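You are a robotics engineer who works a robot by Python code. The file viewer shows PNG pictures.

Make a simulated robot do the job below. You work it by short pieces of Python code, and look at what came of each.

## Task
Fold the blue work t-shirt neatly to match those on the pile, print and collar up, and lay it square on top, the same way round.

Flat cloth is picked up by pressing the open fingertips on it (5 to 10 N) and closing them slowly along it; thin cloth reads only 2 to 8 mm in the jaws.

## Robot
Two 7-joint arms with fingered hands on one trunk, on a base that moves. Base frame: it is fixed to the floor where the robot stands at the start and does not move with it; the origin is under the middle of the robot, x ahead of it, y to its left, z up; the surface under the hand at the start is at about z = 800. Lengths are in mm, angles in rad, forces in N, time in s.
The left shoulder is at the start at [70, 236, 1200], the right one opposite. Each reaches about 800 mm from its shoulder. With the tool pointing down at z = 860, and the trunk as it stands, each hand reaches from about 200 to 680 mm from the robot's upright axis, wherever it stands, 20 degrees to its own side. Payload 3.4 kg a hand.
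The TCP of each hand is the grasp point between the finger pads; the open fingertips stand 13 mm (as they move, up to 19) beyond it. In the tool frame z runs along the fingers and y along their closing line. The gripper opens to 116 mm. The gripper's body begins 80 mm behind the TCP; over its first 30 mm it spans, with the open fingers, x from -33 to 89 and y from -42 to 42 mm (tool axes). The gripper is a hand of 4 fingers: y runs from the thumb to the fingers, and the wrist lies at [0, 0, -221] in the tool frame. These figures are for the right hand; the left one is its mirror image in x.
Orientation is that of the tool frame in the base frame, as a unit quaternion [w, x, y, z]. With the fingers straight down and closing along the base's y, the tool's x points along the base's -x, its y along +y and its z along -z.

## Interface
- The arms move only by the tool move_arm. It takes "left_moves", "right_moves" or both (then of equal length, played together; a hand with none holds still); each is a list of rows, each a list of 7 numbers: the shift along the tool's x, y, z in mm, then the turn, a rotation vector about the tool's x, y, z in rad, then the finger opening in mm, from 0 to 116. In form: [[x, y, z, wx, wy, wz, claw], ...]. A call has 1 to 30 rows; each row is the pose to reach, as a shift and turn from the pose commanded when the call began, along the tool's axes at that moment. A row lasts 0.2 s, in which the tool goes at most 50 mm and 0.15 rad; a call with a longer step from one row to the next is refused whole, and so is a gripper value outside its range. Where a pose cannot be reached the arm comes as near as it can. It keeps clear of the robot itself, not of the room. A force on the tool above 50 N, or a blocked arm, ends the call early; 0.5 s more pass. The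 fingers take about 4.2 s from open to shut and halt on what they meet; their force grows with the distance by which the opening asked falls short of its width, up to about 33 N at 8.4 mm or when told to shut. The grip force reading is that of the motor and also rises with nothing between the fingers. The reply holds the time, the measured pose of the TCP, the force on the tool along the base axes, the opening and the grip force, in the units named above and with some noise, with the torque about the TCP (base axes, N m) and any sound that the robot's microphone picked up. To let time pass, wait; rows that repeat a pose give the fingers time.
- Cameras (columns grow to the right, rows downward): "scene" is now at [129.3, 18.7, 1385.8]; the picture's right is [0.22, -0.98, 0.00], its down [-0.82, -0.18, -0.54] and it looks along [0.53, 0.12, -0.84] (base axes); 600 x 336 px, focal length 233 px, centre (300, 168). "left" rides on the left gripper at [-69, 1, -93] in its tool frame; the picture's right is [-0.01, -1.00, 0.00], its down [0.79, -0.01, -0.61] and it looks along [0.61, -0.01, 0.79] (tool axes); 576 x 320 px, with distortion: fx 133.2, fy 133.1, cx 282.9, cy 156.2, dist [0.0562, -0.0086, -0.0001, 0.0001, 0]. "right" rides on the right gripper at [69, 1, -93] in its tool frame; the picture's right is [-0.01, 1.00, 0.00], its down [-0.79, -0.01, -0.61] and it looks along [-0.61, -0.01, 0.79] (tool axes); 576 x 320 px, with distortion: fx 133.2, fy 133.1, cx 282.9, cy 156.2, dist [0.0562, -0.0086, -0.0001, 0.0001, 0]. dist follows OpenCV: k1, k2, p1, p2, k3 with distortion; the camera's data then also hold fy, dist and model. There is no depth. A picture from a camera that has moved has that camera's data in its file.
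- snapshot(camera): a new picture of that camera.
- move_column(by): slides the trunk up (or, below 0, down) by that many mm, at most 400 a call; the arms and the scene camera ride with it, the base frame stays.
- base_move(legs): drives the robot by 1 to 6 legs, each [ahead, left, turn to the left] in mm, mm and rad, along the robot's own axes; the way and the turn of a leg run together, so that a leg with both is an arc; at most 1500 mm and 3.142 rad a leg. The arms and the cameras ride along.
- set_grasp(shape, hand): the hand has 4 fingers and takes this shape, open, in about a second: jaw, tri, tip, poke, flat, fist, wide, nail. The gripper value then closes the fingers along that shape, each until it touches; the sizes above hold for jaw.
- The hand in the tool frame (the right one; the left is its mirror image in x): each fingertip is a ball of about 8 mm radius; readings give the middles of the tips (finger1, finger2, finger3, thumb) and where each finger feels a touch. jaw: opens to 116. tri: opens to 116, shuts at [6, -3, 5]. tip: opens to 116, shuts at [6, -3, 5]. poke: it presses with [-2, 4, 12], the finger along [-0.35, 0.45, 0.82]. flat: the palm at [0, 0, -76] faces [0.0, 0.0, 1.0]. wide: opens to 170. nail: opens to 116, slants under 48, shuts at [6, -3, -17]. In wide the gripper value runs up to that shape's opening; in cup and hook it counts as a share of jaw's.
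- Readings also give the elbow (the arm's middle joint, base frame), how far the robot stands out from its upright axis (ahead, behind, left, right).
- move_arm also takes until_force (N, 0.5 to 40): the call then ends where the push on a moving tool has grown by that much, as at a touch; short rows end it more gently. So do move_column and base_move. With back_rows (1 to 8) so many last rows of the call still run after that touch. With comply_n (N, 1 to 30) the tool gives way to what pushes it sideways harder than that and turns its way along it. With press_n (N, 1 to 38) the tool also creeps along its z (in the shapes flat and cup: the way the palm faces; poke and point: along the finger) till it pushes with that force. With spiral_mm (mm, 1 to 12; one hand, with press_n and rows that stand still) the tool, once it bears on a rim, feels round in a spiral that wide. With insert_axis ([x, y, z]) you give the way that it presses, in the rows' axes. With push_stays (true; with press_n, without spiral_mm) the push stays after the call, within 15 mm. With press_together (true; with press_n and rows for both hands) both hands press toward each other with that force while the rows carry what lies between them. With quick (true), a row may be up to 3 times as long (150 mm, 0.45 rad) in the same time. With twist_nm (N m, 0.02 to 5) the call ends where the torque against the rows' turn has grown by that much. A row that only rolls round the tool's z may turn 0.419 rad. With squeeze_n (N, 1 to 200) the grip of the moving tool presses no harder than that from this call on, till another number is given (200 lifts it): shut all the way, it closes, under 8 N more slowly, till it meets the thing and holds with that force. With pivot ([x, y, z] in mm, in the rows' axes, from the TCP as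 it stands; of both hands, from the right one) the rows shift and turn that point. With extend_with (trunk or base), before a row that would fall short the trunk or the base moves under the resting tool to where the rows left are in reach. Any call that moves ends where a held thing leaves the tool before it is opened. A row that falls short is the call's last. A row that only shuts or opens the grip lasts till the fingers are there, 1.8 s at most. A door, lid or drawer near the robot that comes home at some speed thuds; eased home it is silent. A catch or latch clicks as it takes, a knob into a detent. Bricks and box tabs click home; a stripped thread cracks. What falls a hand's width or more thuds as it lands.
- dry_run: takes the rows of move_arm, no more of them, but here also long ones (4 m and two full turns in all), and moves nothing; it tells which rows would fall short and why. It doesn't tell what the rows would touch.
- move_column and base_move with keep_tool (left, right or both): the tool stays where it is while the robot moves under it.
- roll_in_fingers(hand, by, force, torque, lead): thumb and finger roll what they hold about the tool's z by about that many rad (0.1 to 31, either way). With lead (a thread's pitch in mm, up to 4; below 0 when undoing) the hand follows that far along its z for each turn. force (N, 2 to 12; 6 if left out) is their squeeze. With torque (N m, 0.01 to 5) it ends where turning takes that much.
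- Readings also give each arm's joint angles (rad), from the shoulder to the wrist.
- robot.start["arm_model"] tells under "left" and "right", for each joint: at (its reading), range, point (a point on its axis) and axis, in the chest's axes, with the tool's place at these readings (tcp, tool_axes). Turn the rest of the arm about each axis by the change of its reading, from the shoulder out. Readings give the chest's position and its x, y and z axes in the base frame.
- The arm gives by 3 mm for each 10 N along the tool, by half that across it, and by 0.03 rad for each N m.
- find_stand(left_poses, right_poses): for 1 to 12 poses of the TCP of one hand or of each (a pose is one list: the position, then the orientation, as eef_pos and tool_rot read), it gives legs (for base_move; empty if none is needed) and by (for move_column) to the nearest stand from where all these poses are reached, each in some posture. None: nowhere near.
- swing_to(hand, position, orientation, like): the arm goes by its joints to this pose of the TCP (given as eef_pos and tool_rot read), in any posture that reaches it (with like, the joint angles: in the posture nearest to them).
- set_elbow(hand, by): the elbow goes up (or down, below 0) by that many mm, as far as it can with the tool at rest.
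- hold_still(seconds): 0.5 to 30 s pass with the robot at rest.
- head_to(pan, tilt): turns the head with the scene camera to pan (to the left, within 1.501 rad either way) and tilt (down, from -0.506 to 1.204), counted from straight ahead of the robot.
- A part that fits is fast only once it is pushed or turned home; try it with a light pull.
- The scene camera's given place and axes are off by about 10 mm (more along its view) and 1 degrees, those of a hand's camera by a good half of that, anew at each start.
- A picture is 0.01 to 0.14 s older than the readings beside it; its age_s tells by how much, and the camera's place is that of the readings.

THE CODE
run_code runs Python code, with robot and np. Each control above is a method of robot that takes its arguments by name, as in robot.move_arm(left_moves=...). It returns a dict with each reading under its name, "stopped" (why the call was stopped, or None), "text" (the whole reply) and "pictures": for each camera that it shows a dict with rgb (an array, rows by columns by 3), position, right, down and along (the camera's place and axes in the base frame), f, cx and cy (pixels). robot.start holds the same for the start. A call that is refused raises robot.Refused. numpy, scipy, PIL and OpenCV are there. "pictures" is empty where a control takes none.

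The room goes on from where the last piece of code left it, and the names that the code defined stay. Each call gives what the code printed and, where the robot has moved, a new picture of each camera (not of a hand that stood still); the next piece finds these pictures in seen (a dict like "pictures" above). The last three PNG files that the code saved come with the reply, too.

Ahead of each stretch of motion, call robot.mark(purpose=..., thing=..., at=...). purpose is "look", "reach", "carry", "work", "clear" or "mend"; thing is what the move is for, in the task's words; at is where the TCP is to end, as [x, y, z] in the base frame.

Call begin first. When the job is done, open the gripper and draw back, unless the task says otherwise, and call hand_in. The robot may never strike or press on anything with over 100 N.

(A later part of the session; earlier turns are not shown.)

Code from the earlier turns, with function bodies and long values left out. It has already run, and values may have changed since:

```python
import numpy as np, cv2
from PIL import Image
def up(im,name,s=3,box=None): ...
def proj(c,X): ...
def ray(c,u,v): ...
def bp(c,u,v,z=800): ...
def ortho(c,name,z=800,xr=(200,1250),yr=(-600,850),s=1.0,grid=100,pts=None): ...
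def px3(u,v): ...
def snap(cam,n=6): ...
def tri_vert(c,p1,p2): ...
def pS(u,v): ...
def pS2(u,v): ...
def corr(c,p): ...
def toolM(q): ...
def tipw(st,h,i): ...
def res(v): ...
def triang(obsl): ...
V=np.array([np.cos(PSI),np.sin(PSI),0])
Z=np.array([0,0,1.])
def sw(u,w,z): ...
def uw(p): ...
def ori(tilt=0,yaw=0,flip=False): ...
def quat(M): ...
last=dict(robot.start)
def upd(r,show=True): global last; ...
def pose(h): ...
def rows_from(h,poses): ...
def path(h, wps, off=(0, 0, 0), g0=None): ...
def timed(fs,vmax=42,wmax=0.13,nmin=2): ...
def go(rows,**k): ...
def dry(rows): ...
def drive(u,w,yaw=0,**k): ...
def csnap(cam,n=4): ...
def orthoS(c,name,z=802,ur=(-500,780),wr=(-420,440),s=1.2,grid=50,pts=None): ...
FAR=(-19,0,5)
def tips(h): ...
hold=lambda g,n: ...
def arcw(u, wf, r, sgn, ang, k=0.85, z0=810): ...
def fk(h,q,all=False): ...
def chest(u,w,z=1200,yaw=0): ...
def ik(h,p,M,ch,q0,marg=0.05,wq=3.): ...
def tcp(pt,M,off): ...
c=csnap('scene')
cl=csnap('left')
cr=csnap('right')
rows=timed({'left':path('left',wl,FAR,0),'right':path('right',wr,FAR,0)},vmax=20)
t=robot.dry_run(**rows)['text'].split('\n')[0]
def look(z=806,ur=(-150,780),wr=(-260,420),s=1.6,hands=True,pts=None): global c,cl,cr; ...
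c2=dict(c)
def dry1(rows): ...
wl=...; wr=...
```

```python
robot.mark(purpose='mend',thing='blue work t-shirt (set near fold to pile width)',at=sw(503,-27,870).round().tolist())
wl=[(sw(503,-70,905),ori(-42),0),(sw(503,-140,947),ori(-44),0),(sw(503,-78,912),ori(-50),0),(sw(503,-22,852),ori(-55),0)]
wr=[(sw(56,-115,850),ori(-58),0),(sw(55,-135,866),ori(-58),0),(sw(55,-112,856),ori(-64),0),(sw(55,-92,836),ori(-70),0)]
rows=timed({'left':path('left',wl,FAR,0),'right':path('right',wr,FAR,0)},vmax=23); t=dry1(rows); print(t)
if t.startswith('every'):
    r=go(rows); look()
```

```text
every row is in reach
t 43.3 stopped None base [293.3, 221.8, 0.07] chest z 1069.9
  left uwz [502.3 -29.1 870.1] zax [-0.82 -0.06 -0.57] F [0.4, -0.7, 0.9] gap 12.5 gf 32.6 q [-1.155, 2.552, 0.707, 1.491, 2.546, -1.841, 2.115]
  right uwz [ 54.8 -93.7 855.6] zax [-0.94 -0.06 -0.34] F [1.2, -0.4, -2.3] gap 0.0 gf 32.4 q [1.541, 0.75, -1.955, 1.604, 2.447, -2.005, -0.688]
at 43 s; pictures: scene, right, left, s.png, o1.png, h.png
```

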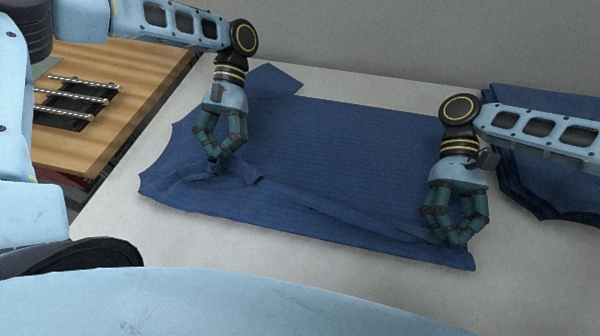

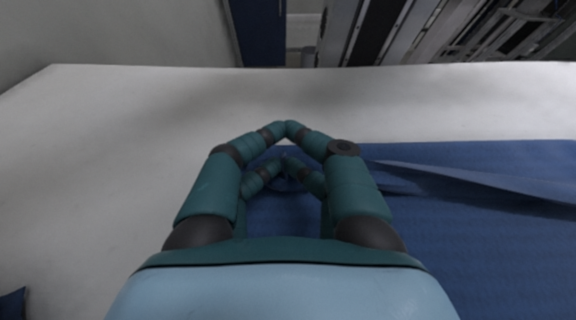

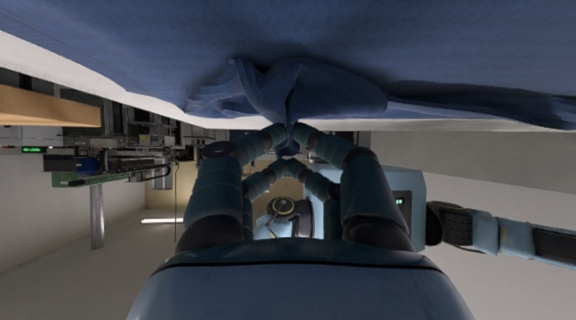

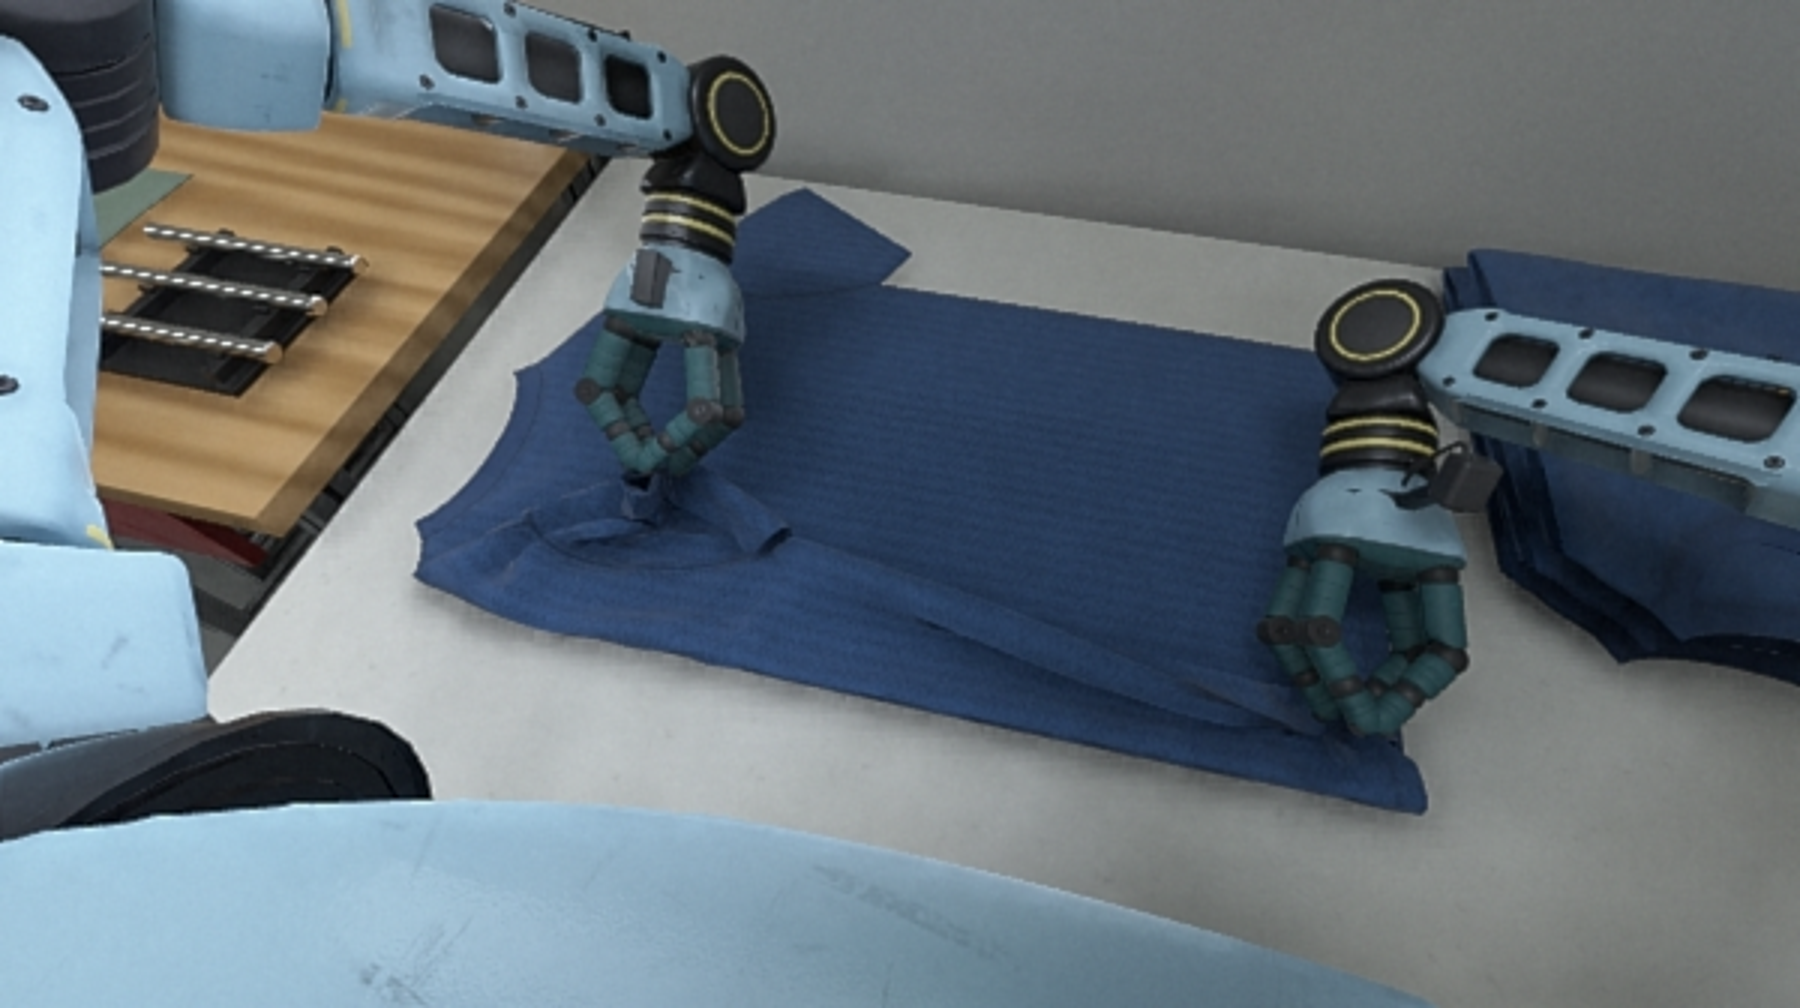

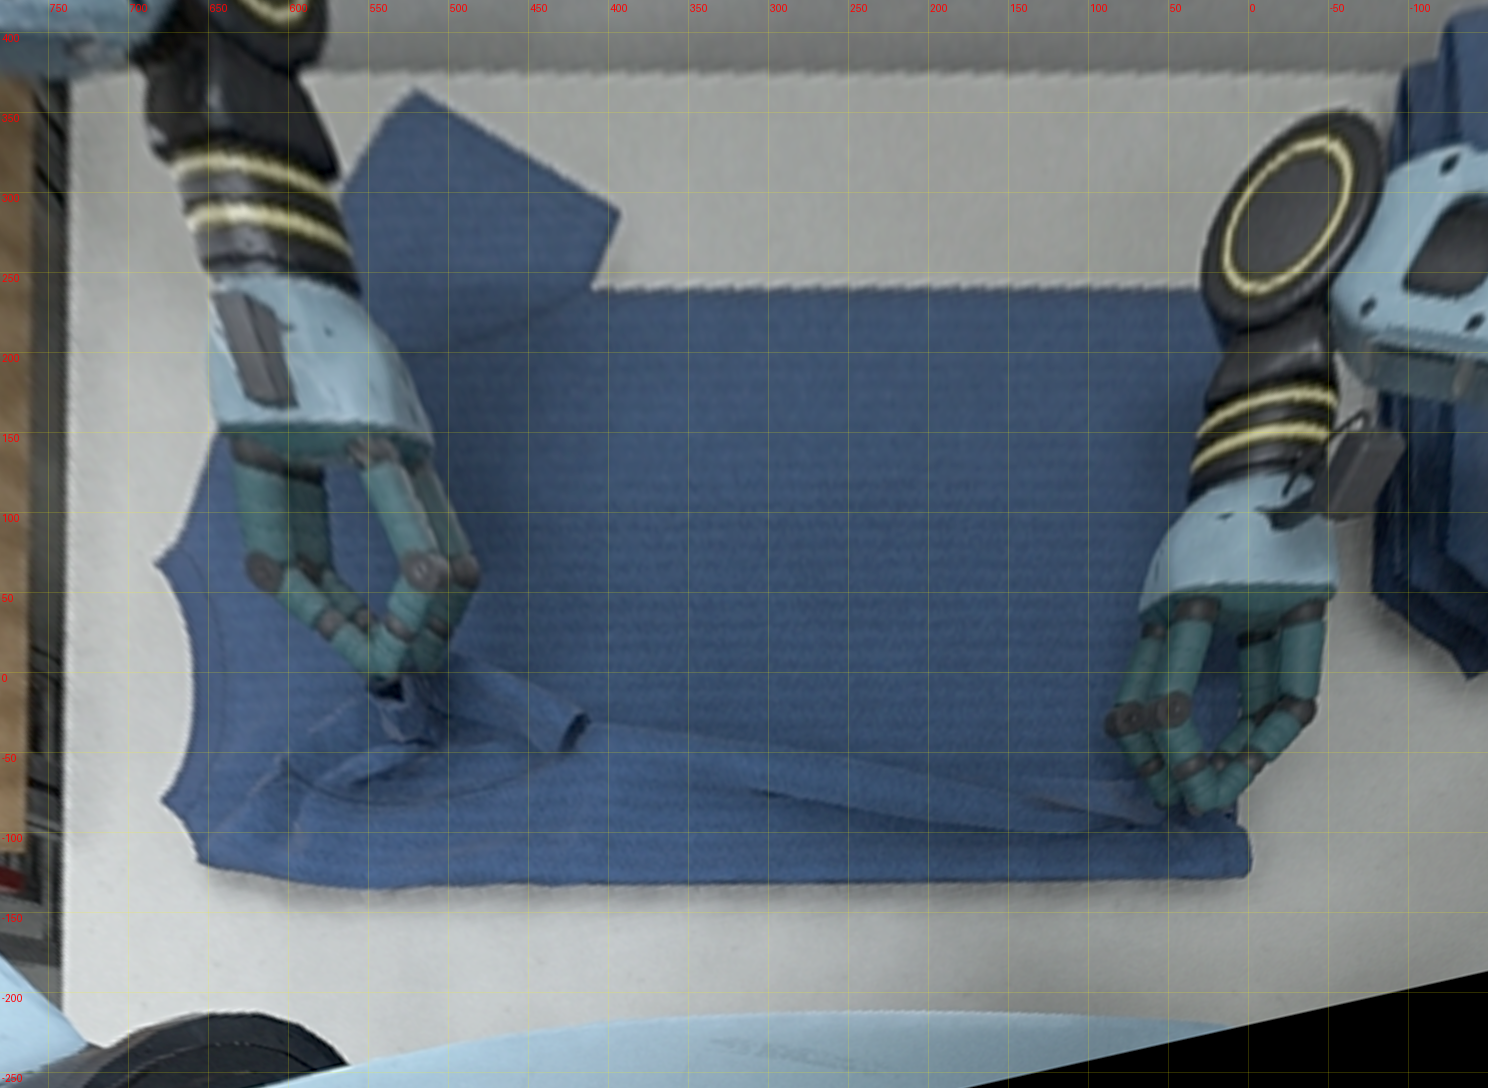

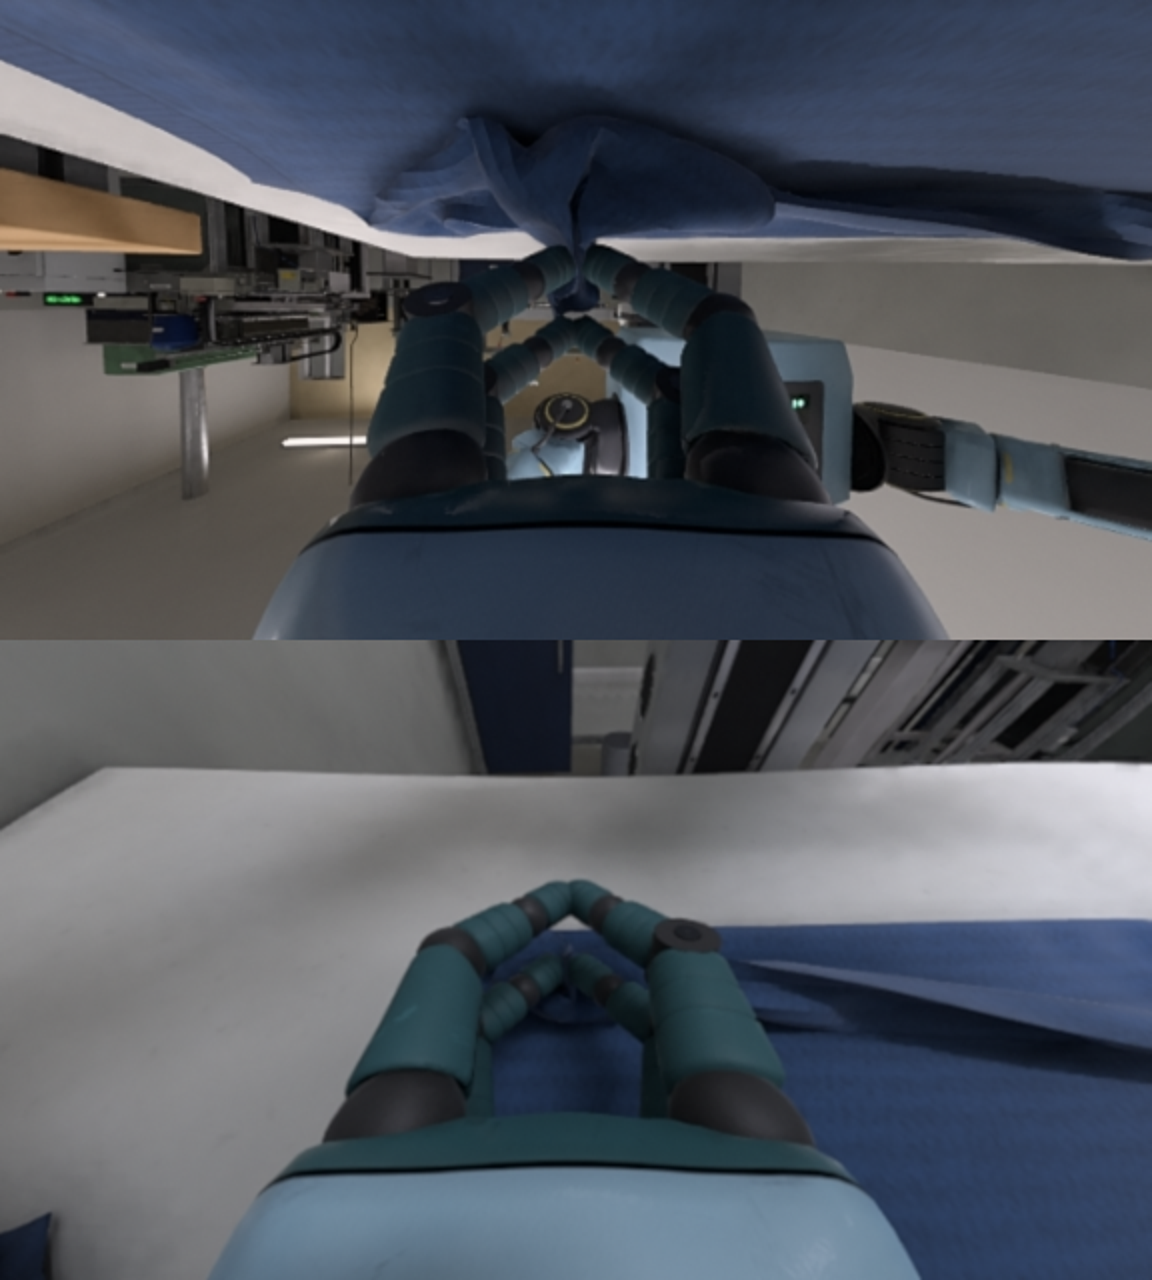

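```python
robot.mark(purpose='clear',thing='blue work t-shirt',at=list(last['left_eef_pos']))
gs=[6,12,18,24,30,36,42,48]
pl,Ml=pose('left');pr,Mr=pose('right')
rows={'left_moves':rows_from('left',[(pl,Ml,g+6) for g in gs]),'right_moves':rows_from('right',[(pr+V*min(12,2*i)-Z*min(6,i),Mr,g) for i,g in enumerate(gs)])}
r=go(rows); look()
```

```text
t 45.8 stopped None base [293.3, 221.8, 0.07] chest z 1070.7
  left uwz [502.5 -28.9 870.2] zax [-0.82 -0.06 -0.57] F [0.4, -0.6, 0.8] gap 53.3 gf 0.1 q [-1.155, 2.55, 0.707, 1.492, 2.545, -1.838, 2.115]
  right uwz [ 55.5 -82.  849.5] zax [-0.94 -0.06 -0.34] F [1.3, -0.5, -3.4] gap 47.1 gf 0.0 q [1.567, 0.696, -2.018, 1.531, 2.463, -2.002, -0.75]
at 46 s; pictures: scene, right, left, s.png, o1.png, h.png
```

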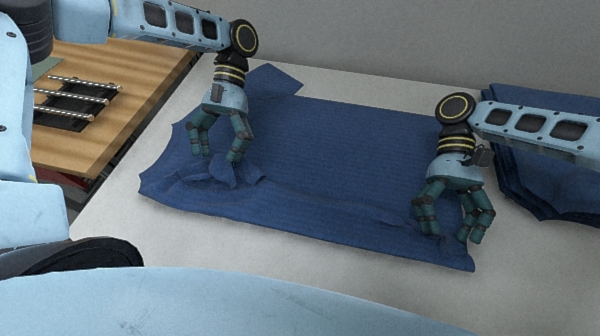

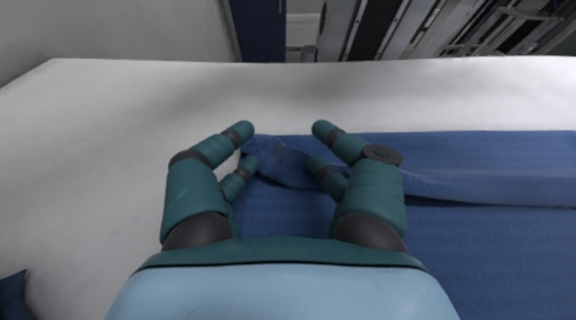

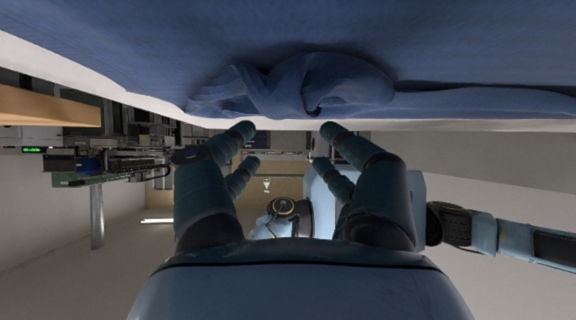

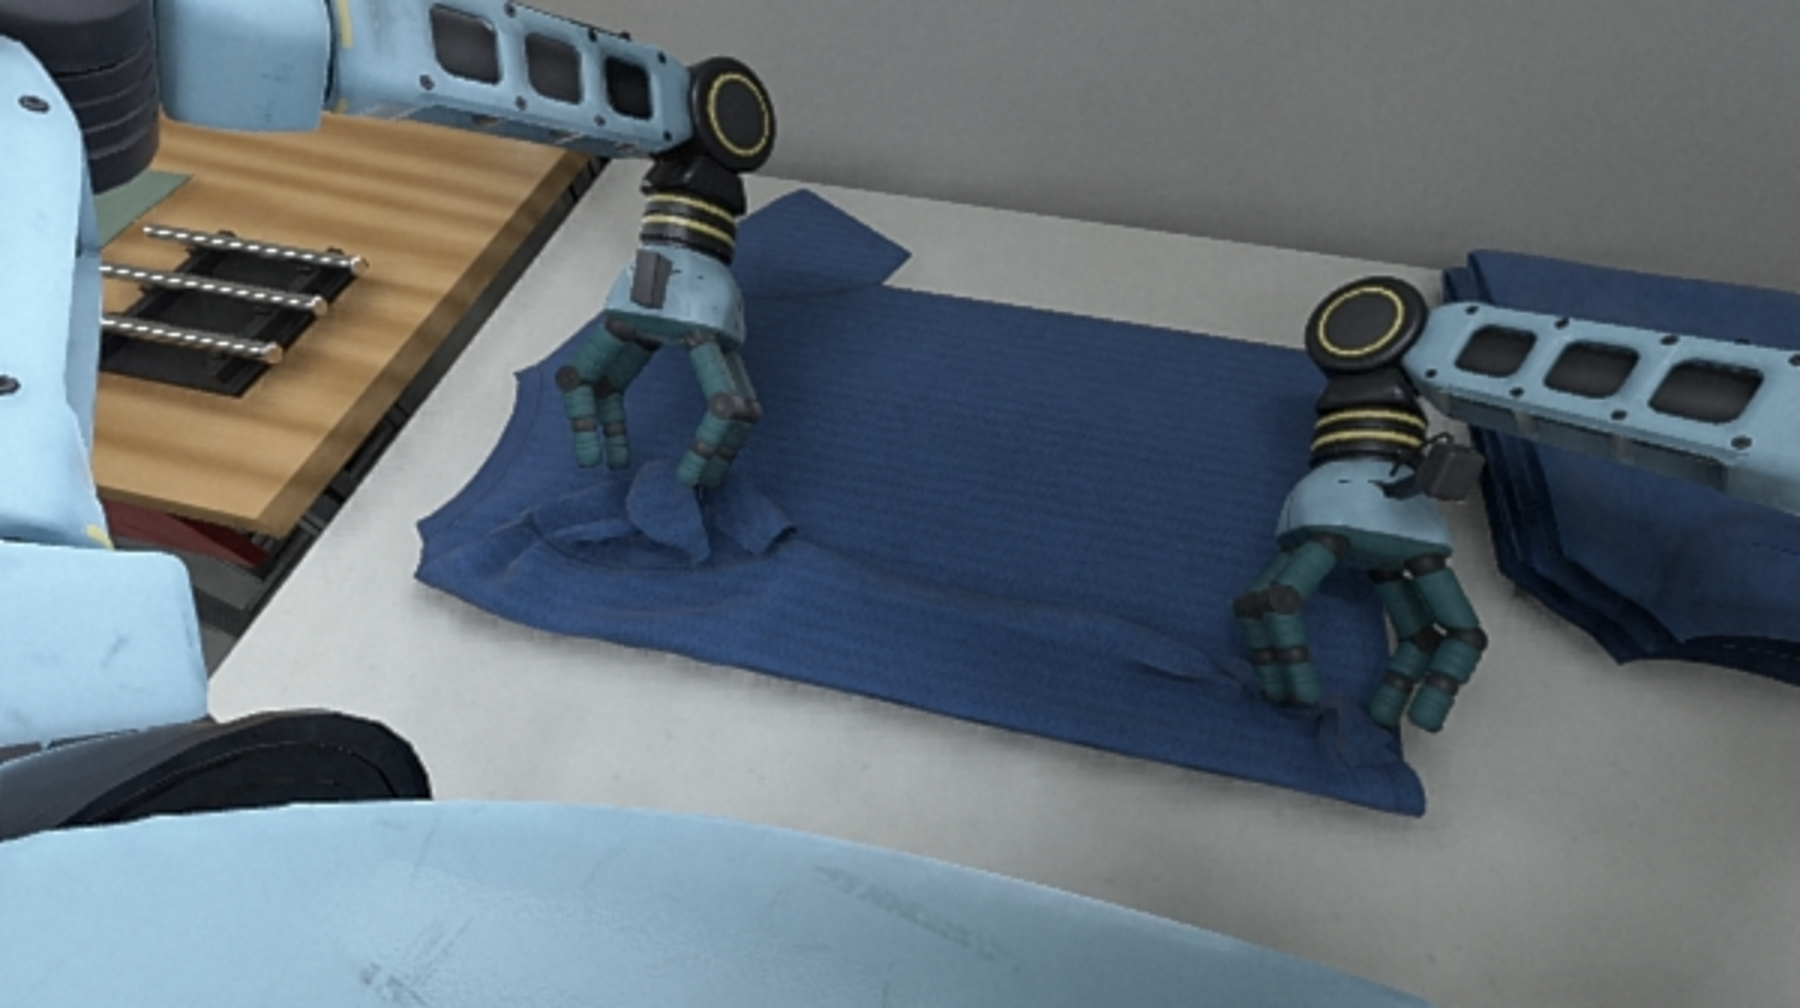

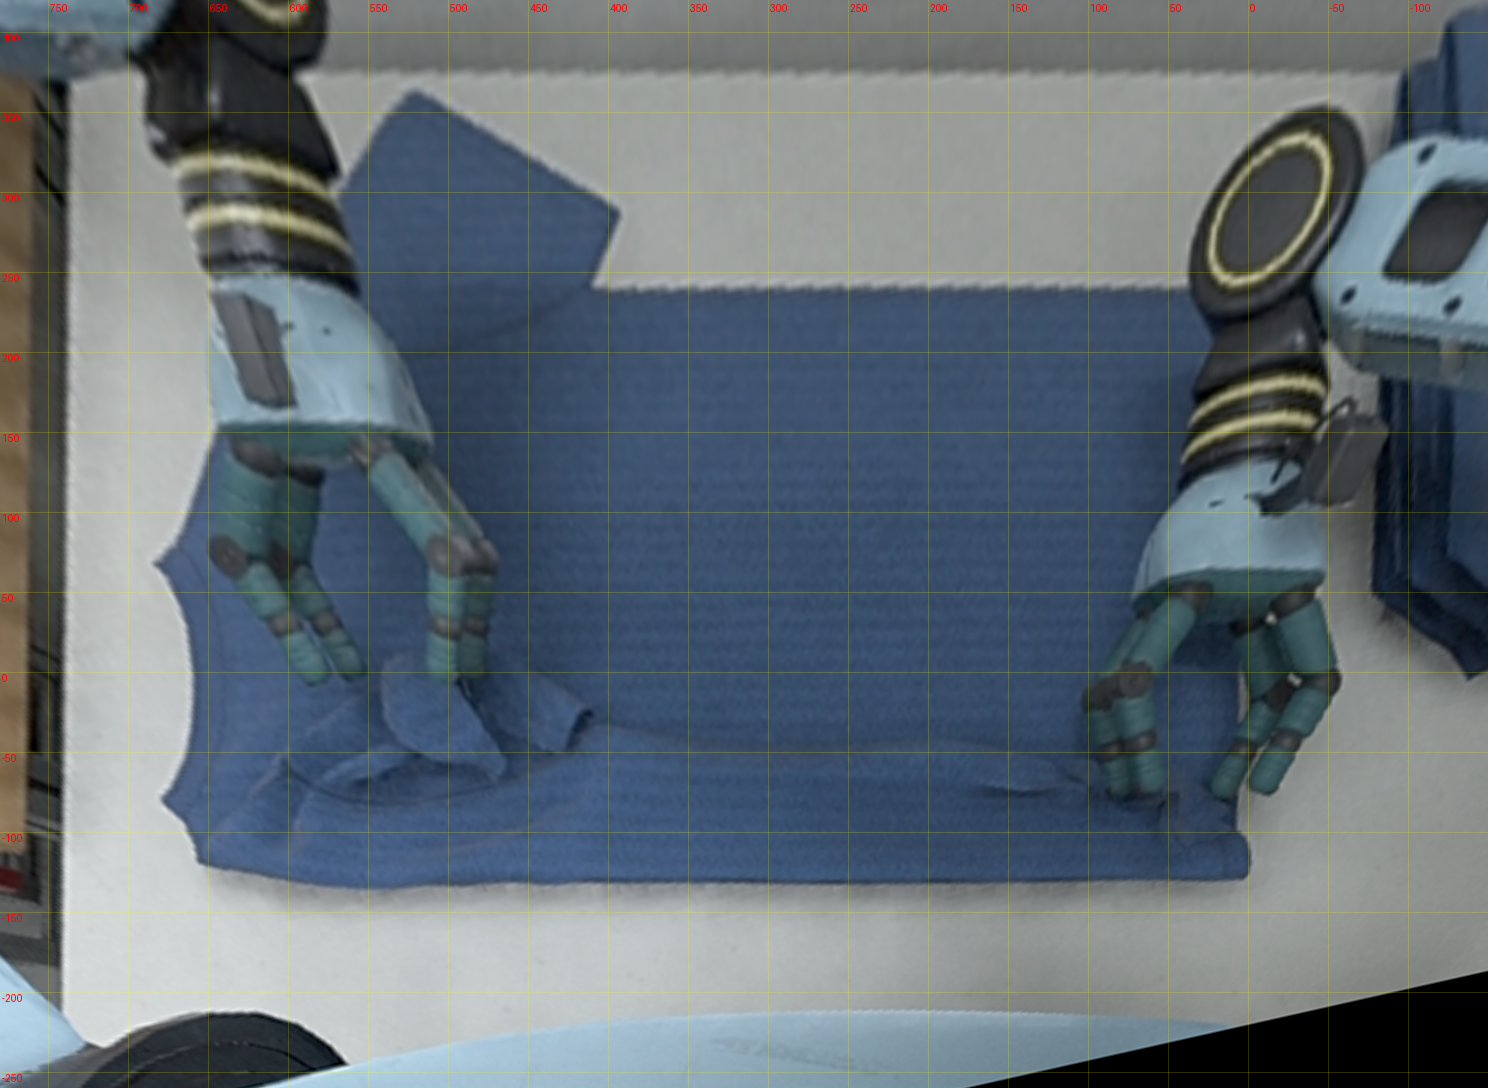

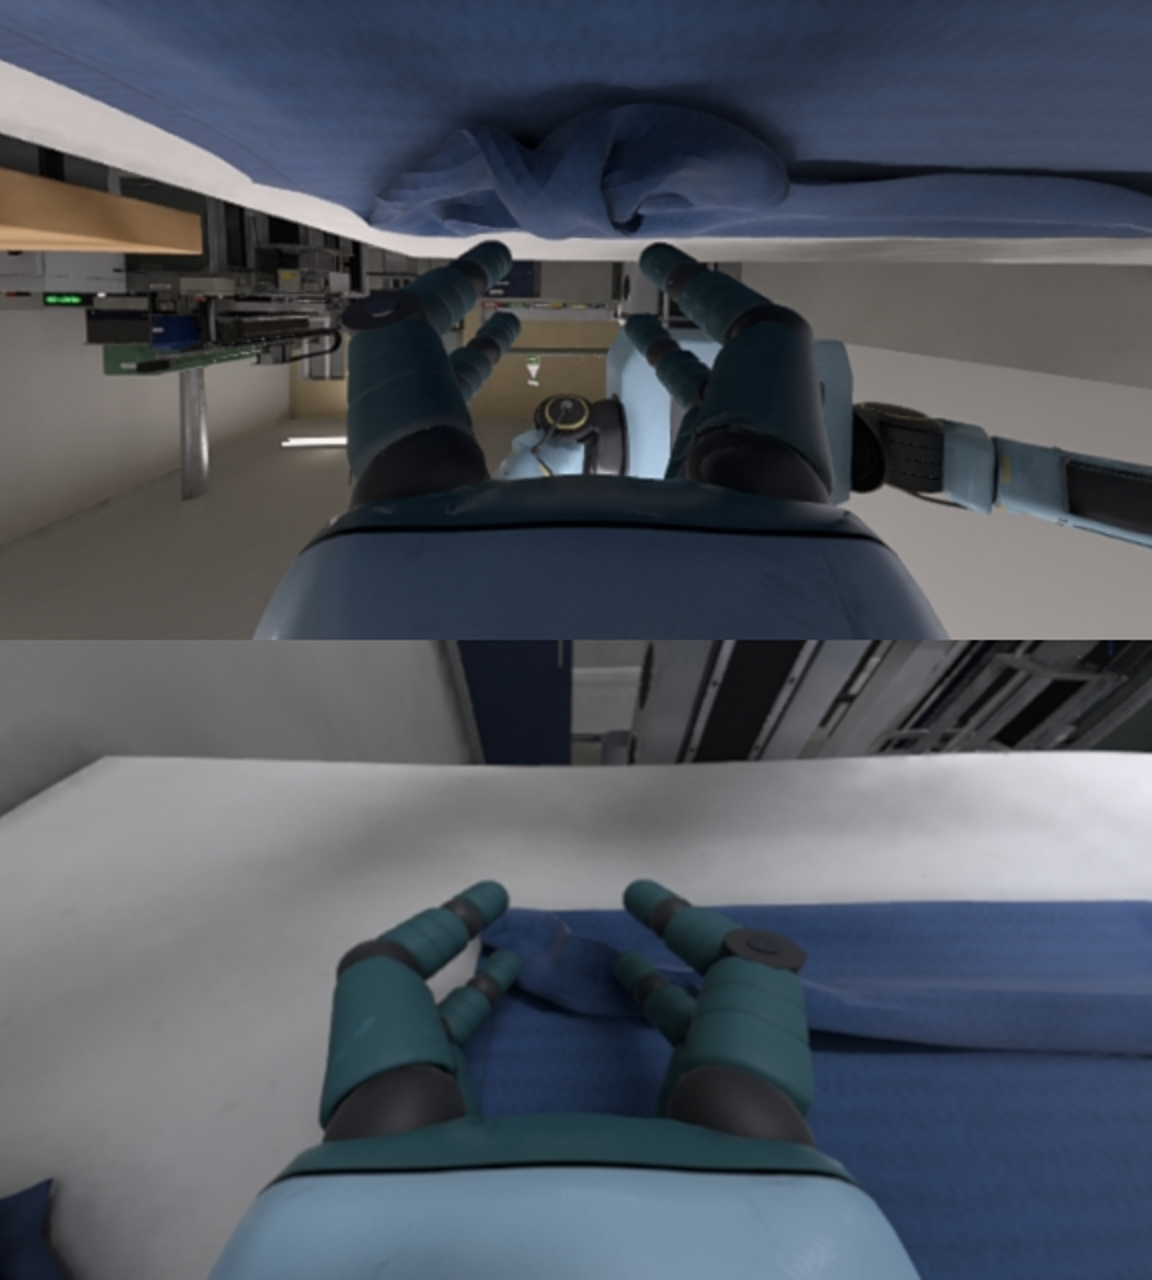

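```python
c=csnap('scene',10)
def enh(im,g=1.9): return np.clip(im.astype(float)*g,0,255).astype(np.uint8)
up(enh(c['rgb']),'s.png',10,(130,130,290,230));up(enh(c['rgb']),'s2.png',11,(350,190,490,280))
cr=csnap('right',8); up(enh(cr['rgb'],1.6),'r.png',7,(200,110,430,230))
```

```text
at 46 s; pictures: s.png, s2.png, r.png
```

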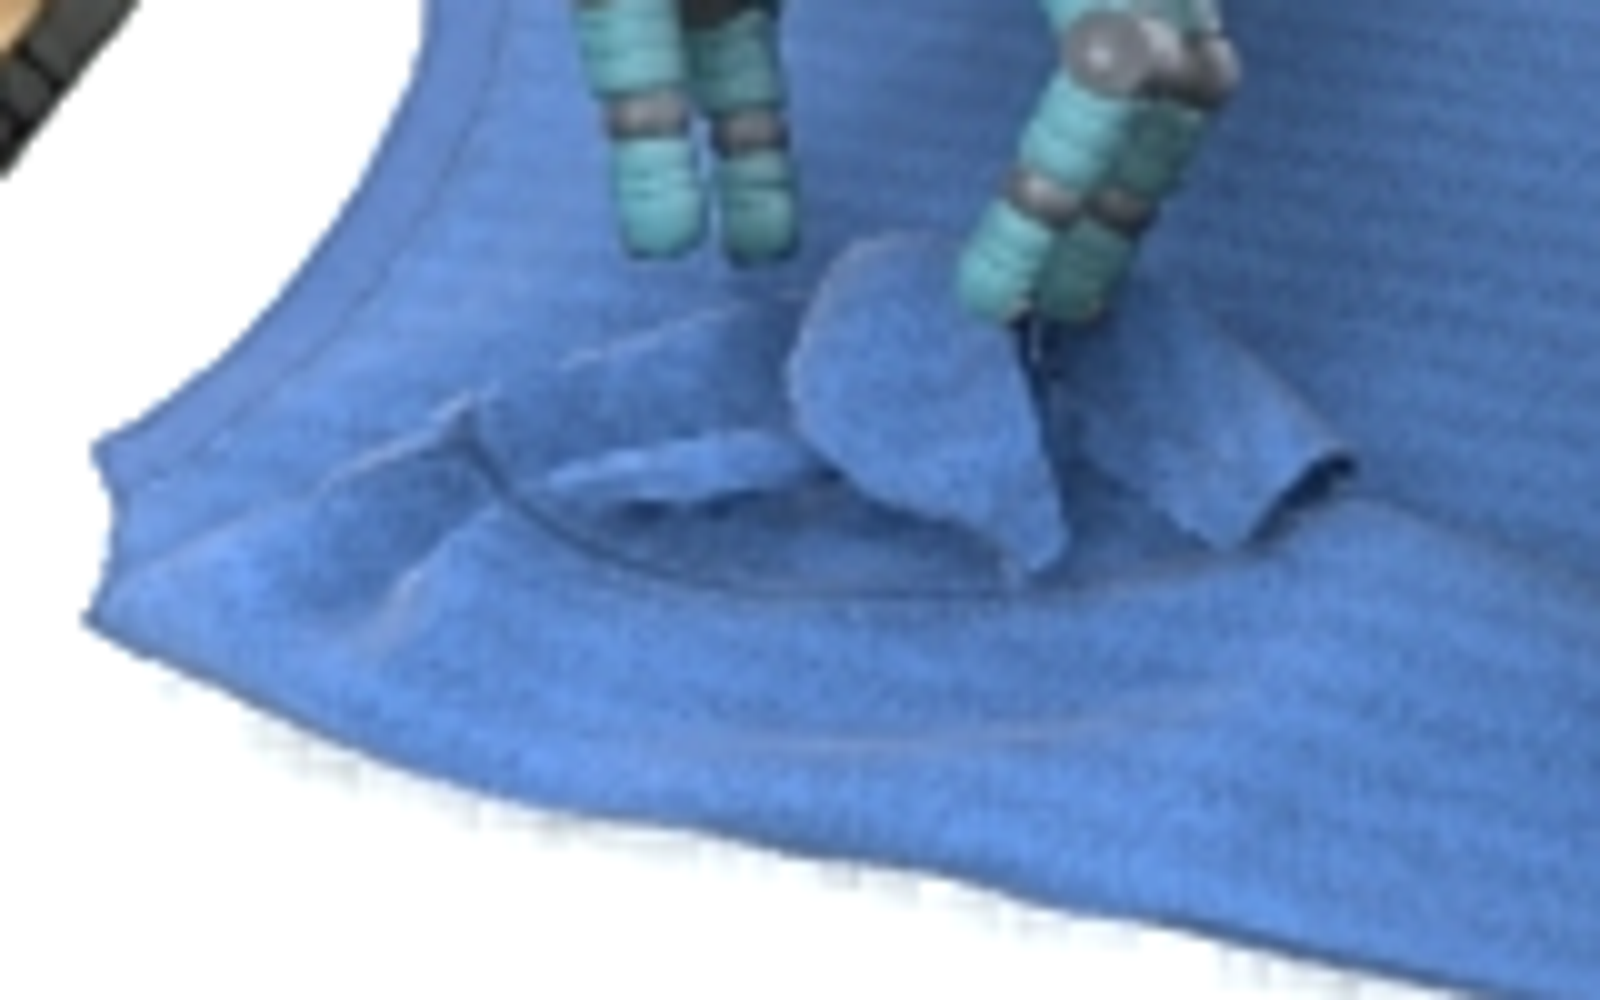

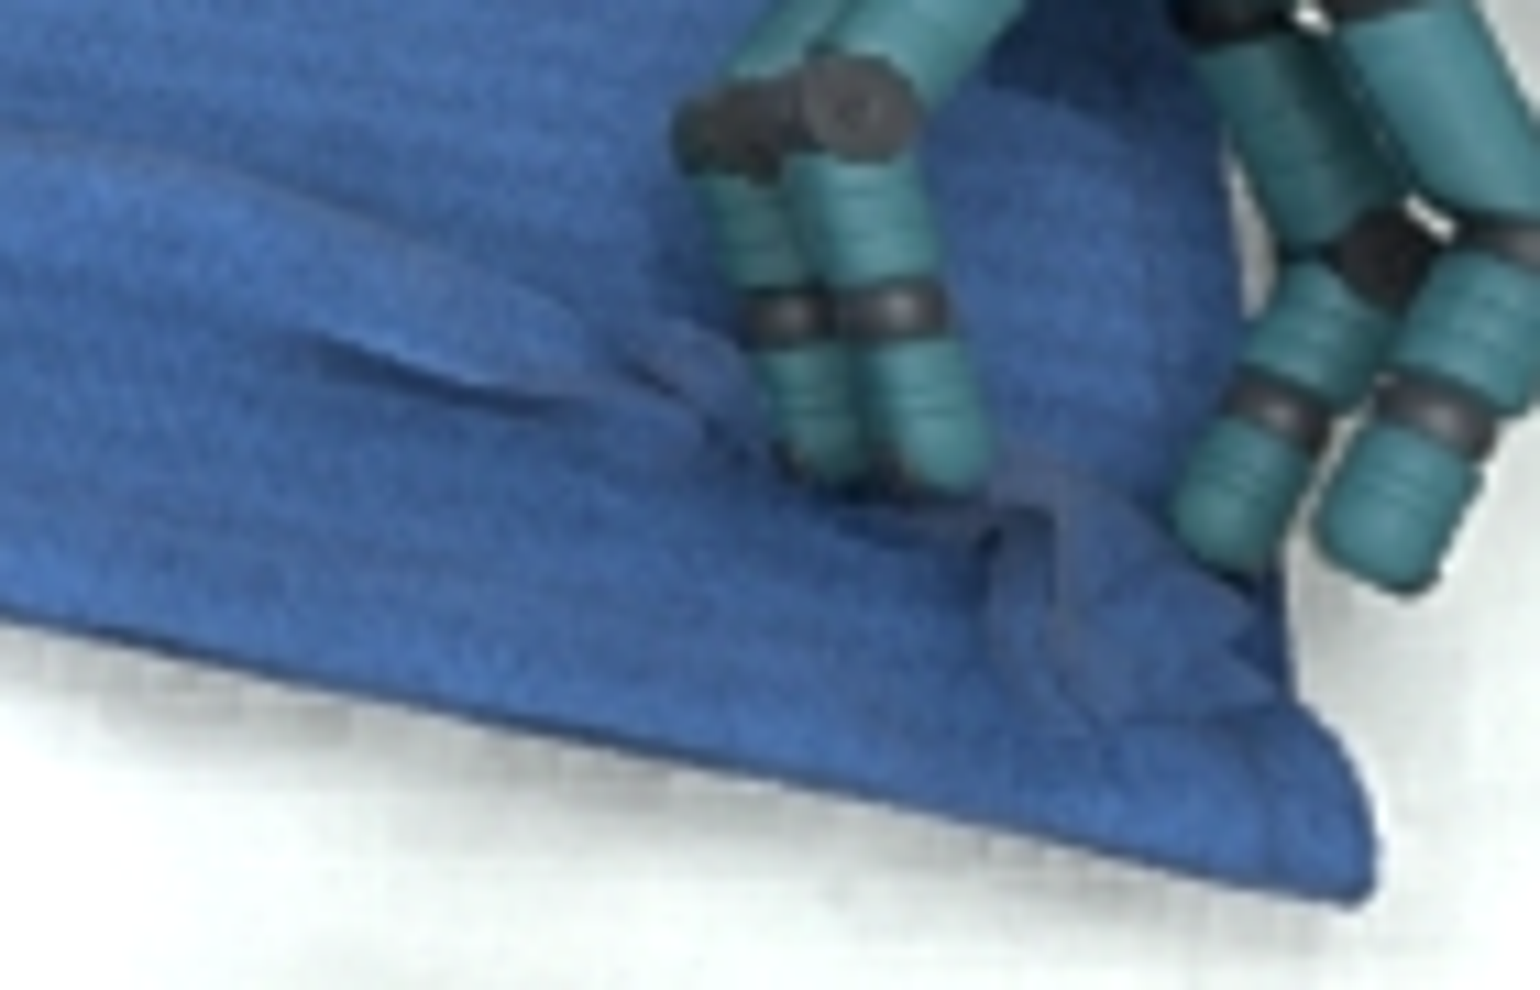

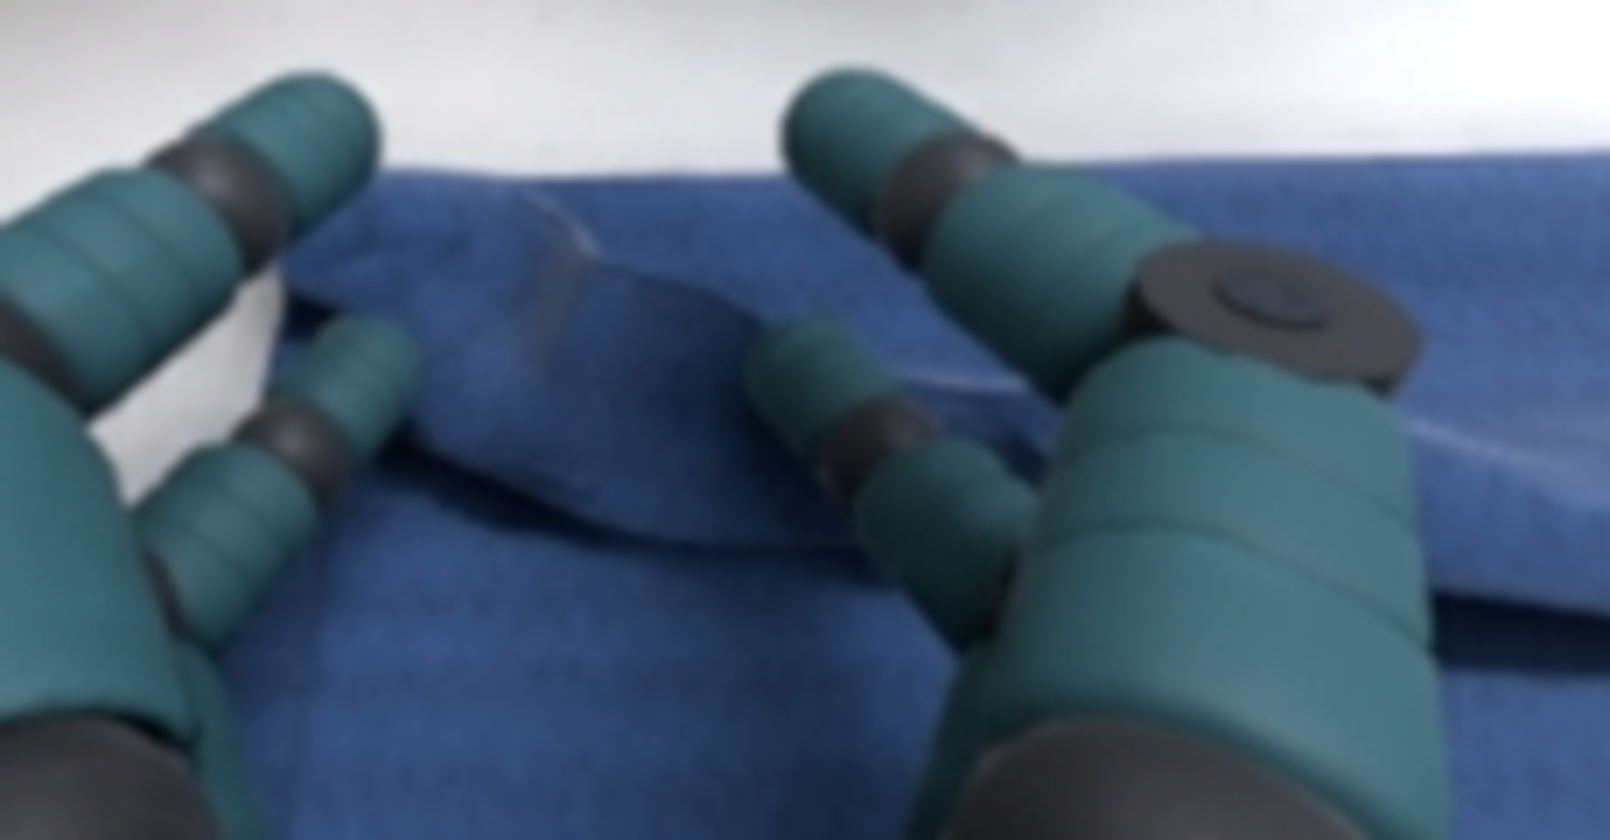

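```python
robot.mark(purpose='work',thing='blue work t-shirt (smooth near flap)',at=sw(490,-112,845).round().tolist())
wl=[(sw(500,-45,885),ori(-38),45),(sw(492,-90,872),ori(-10),30),(sw(489,-95,845),ori(4),24)]
wr=[(sw(55,-70,868),ori(-52),42),(sw(48,-105,866),ori(-18),30),(sw(44,-122,842),ori(4),24)]
rows=timed({'left':path('left',wl,FAR),'right':path('right',wr,FAR)},vmax=30); t=dry1(rows); print(t,len(rows['left_moves']))
if t.startswith('every'):
    r=go(rows); look()
```

```text
left hand would fall short: row 9, 10, 11, 12 (row 9: joint 4 at its end (1 is at the shoulder); short by 6.0 mm and 0.052 rad; the last pose is in reach with the trunk m 12
at 46 s; pictures: scene
```

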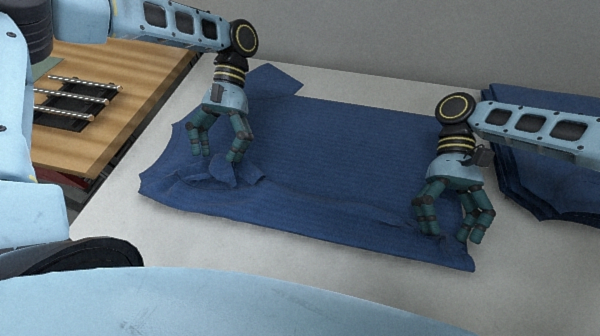

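```python
wl=[(sw(500,-45,885),ori(-42),45),(sw(492,-88,872),ori(-24),30),(sw(489,-95,845),ori(-17),24)]
wr=[(sw(55,-70,868),ori(-55),42),(sw(48,-105,866),ori(-34),30),(sw(44,-122,842),ori(-24),24)]
rows=timed({'left':path('left',wl,FAR),'right':path('right',wr,FAR)},vmax=30); t=dry1(rows); print(t,len(rows['left_moves']))
if t.startswith('every'):
    r=go(rows); look()
```

```text
every row is in reach 8
t 48.0 stopped None base [293.3, 221.8, 0.07] chest z 1070.7
  left uwz [ 489.5 -111.8  855.9] zax [-0.29 -0.02 -0.96] F [0.0, 0.1, 0.2] gap 25.2 gf 0.1 q [-0.614, 2.094, 0.559, 2.419, 2.039, -1.325, 2.585]
  right uwz [  42.9 -137.4  854.2] zax [-0.4  -0.03 -0.91] F [0.2, 0.5, -1.0] gap 24.7 gf 0.1 q [1.887, 1.229, -1.951, 2.416, 1.96, -1.611, -0.426]
at 48 s; pictures: scene, right, left, s.png, o1.png, h.png
```

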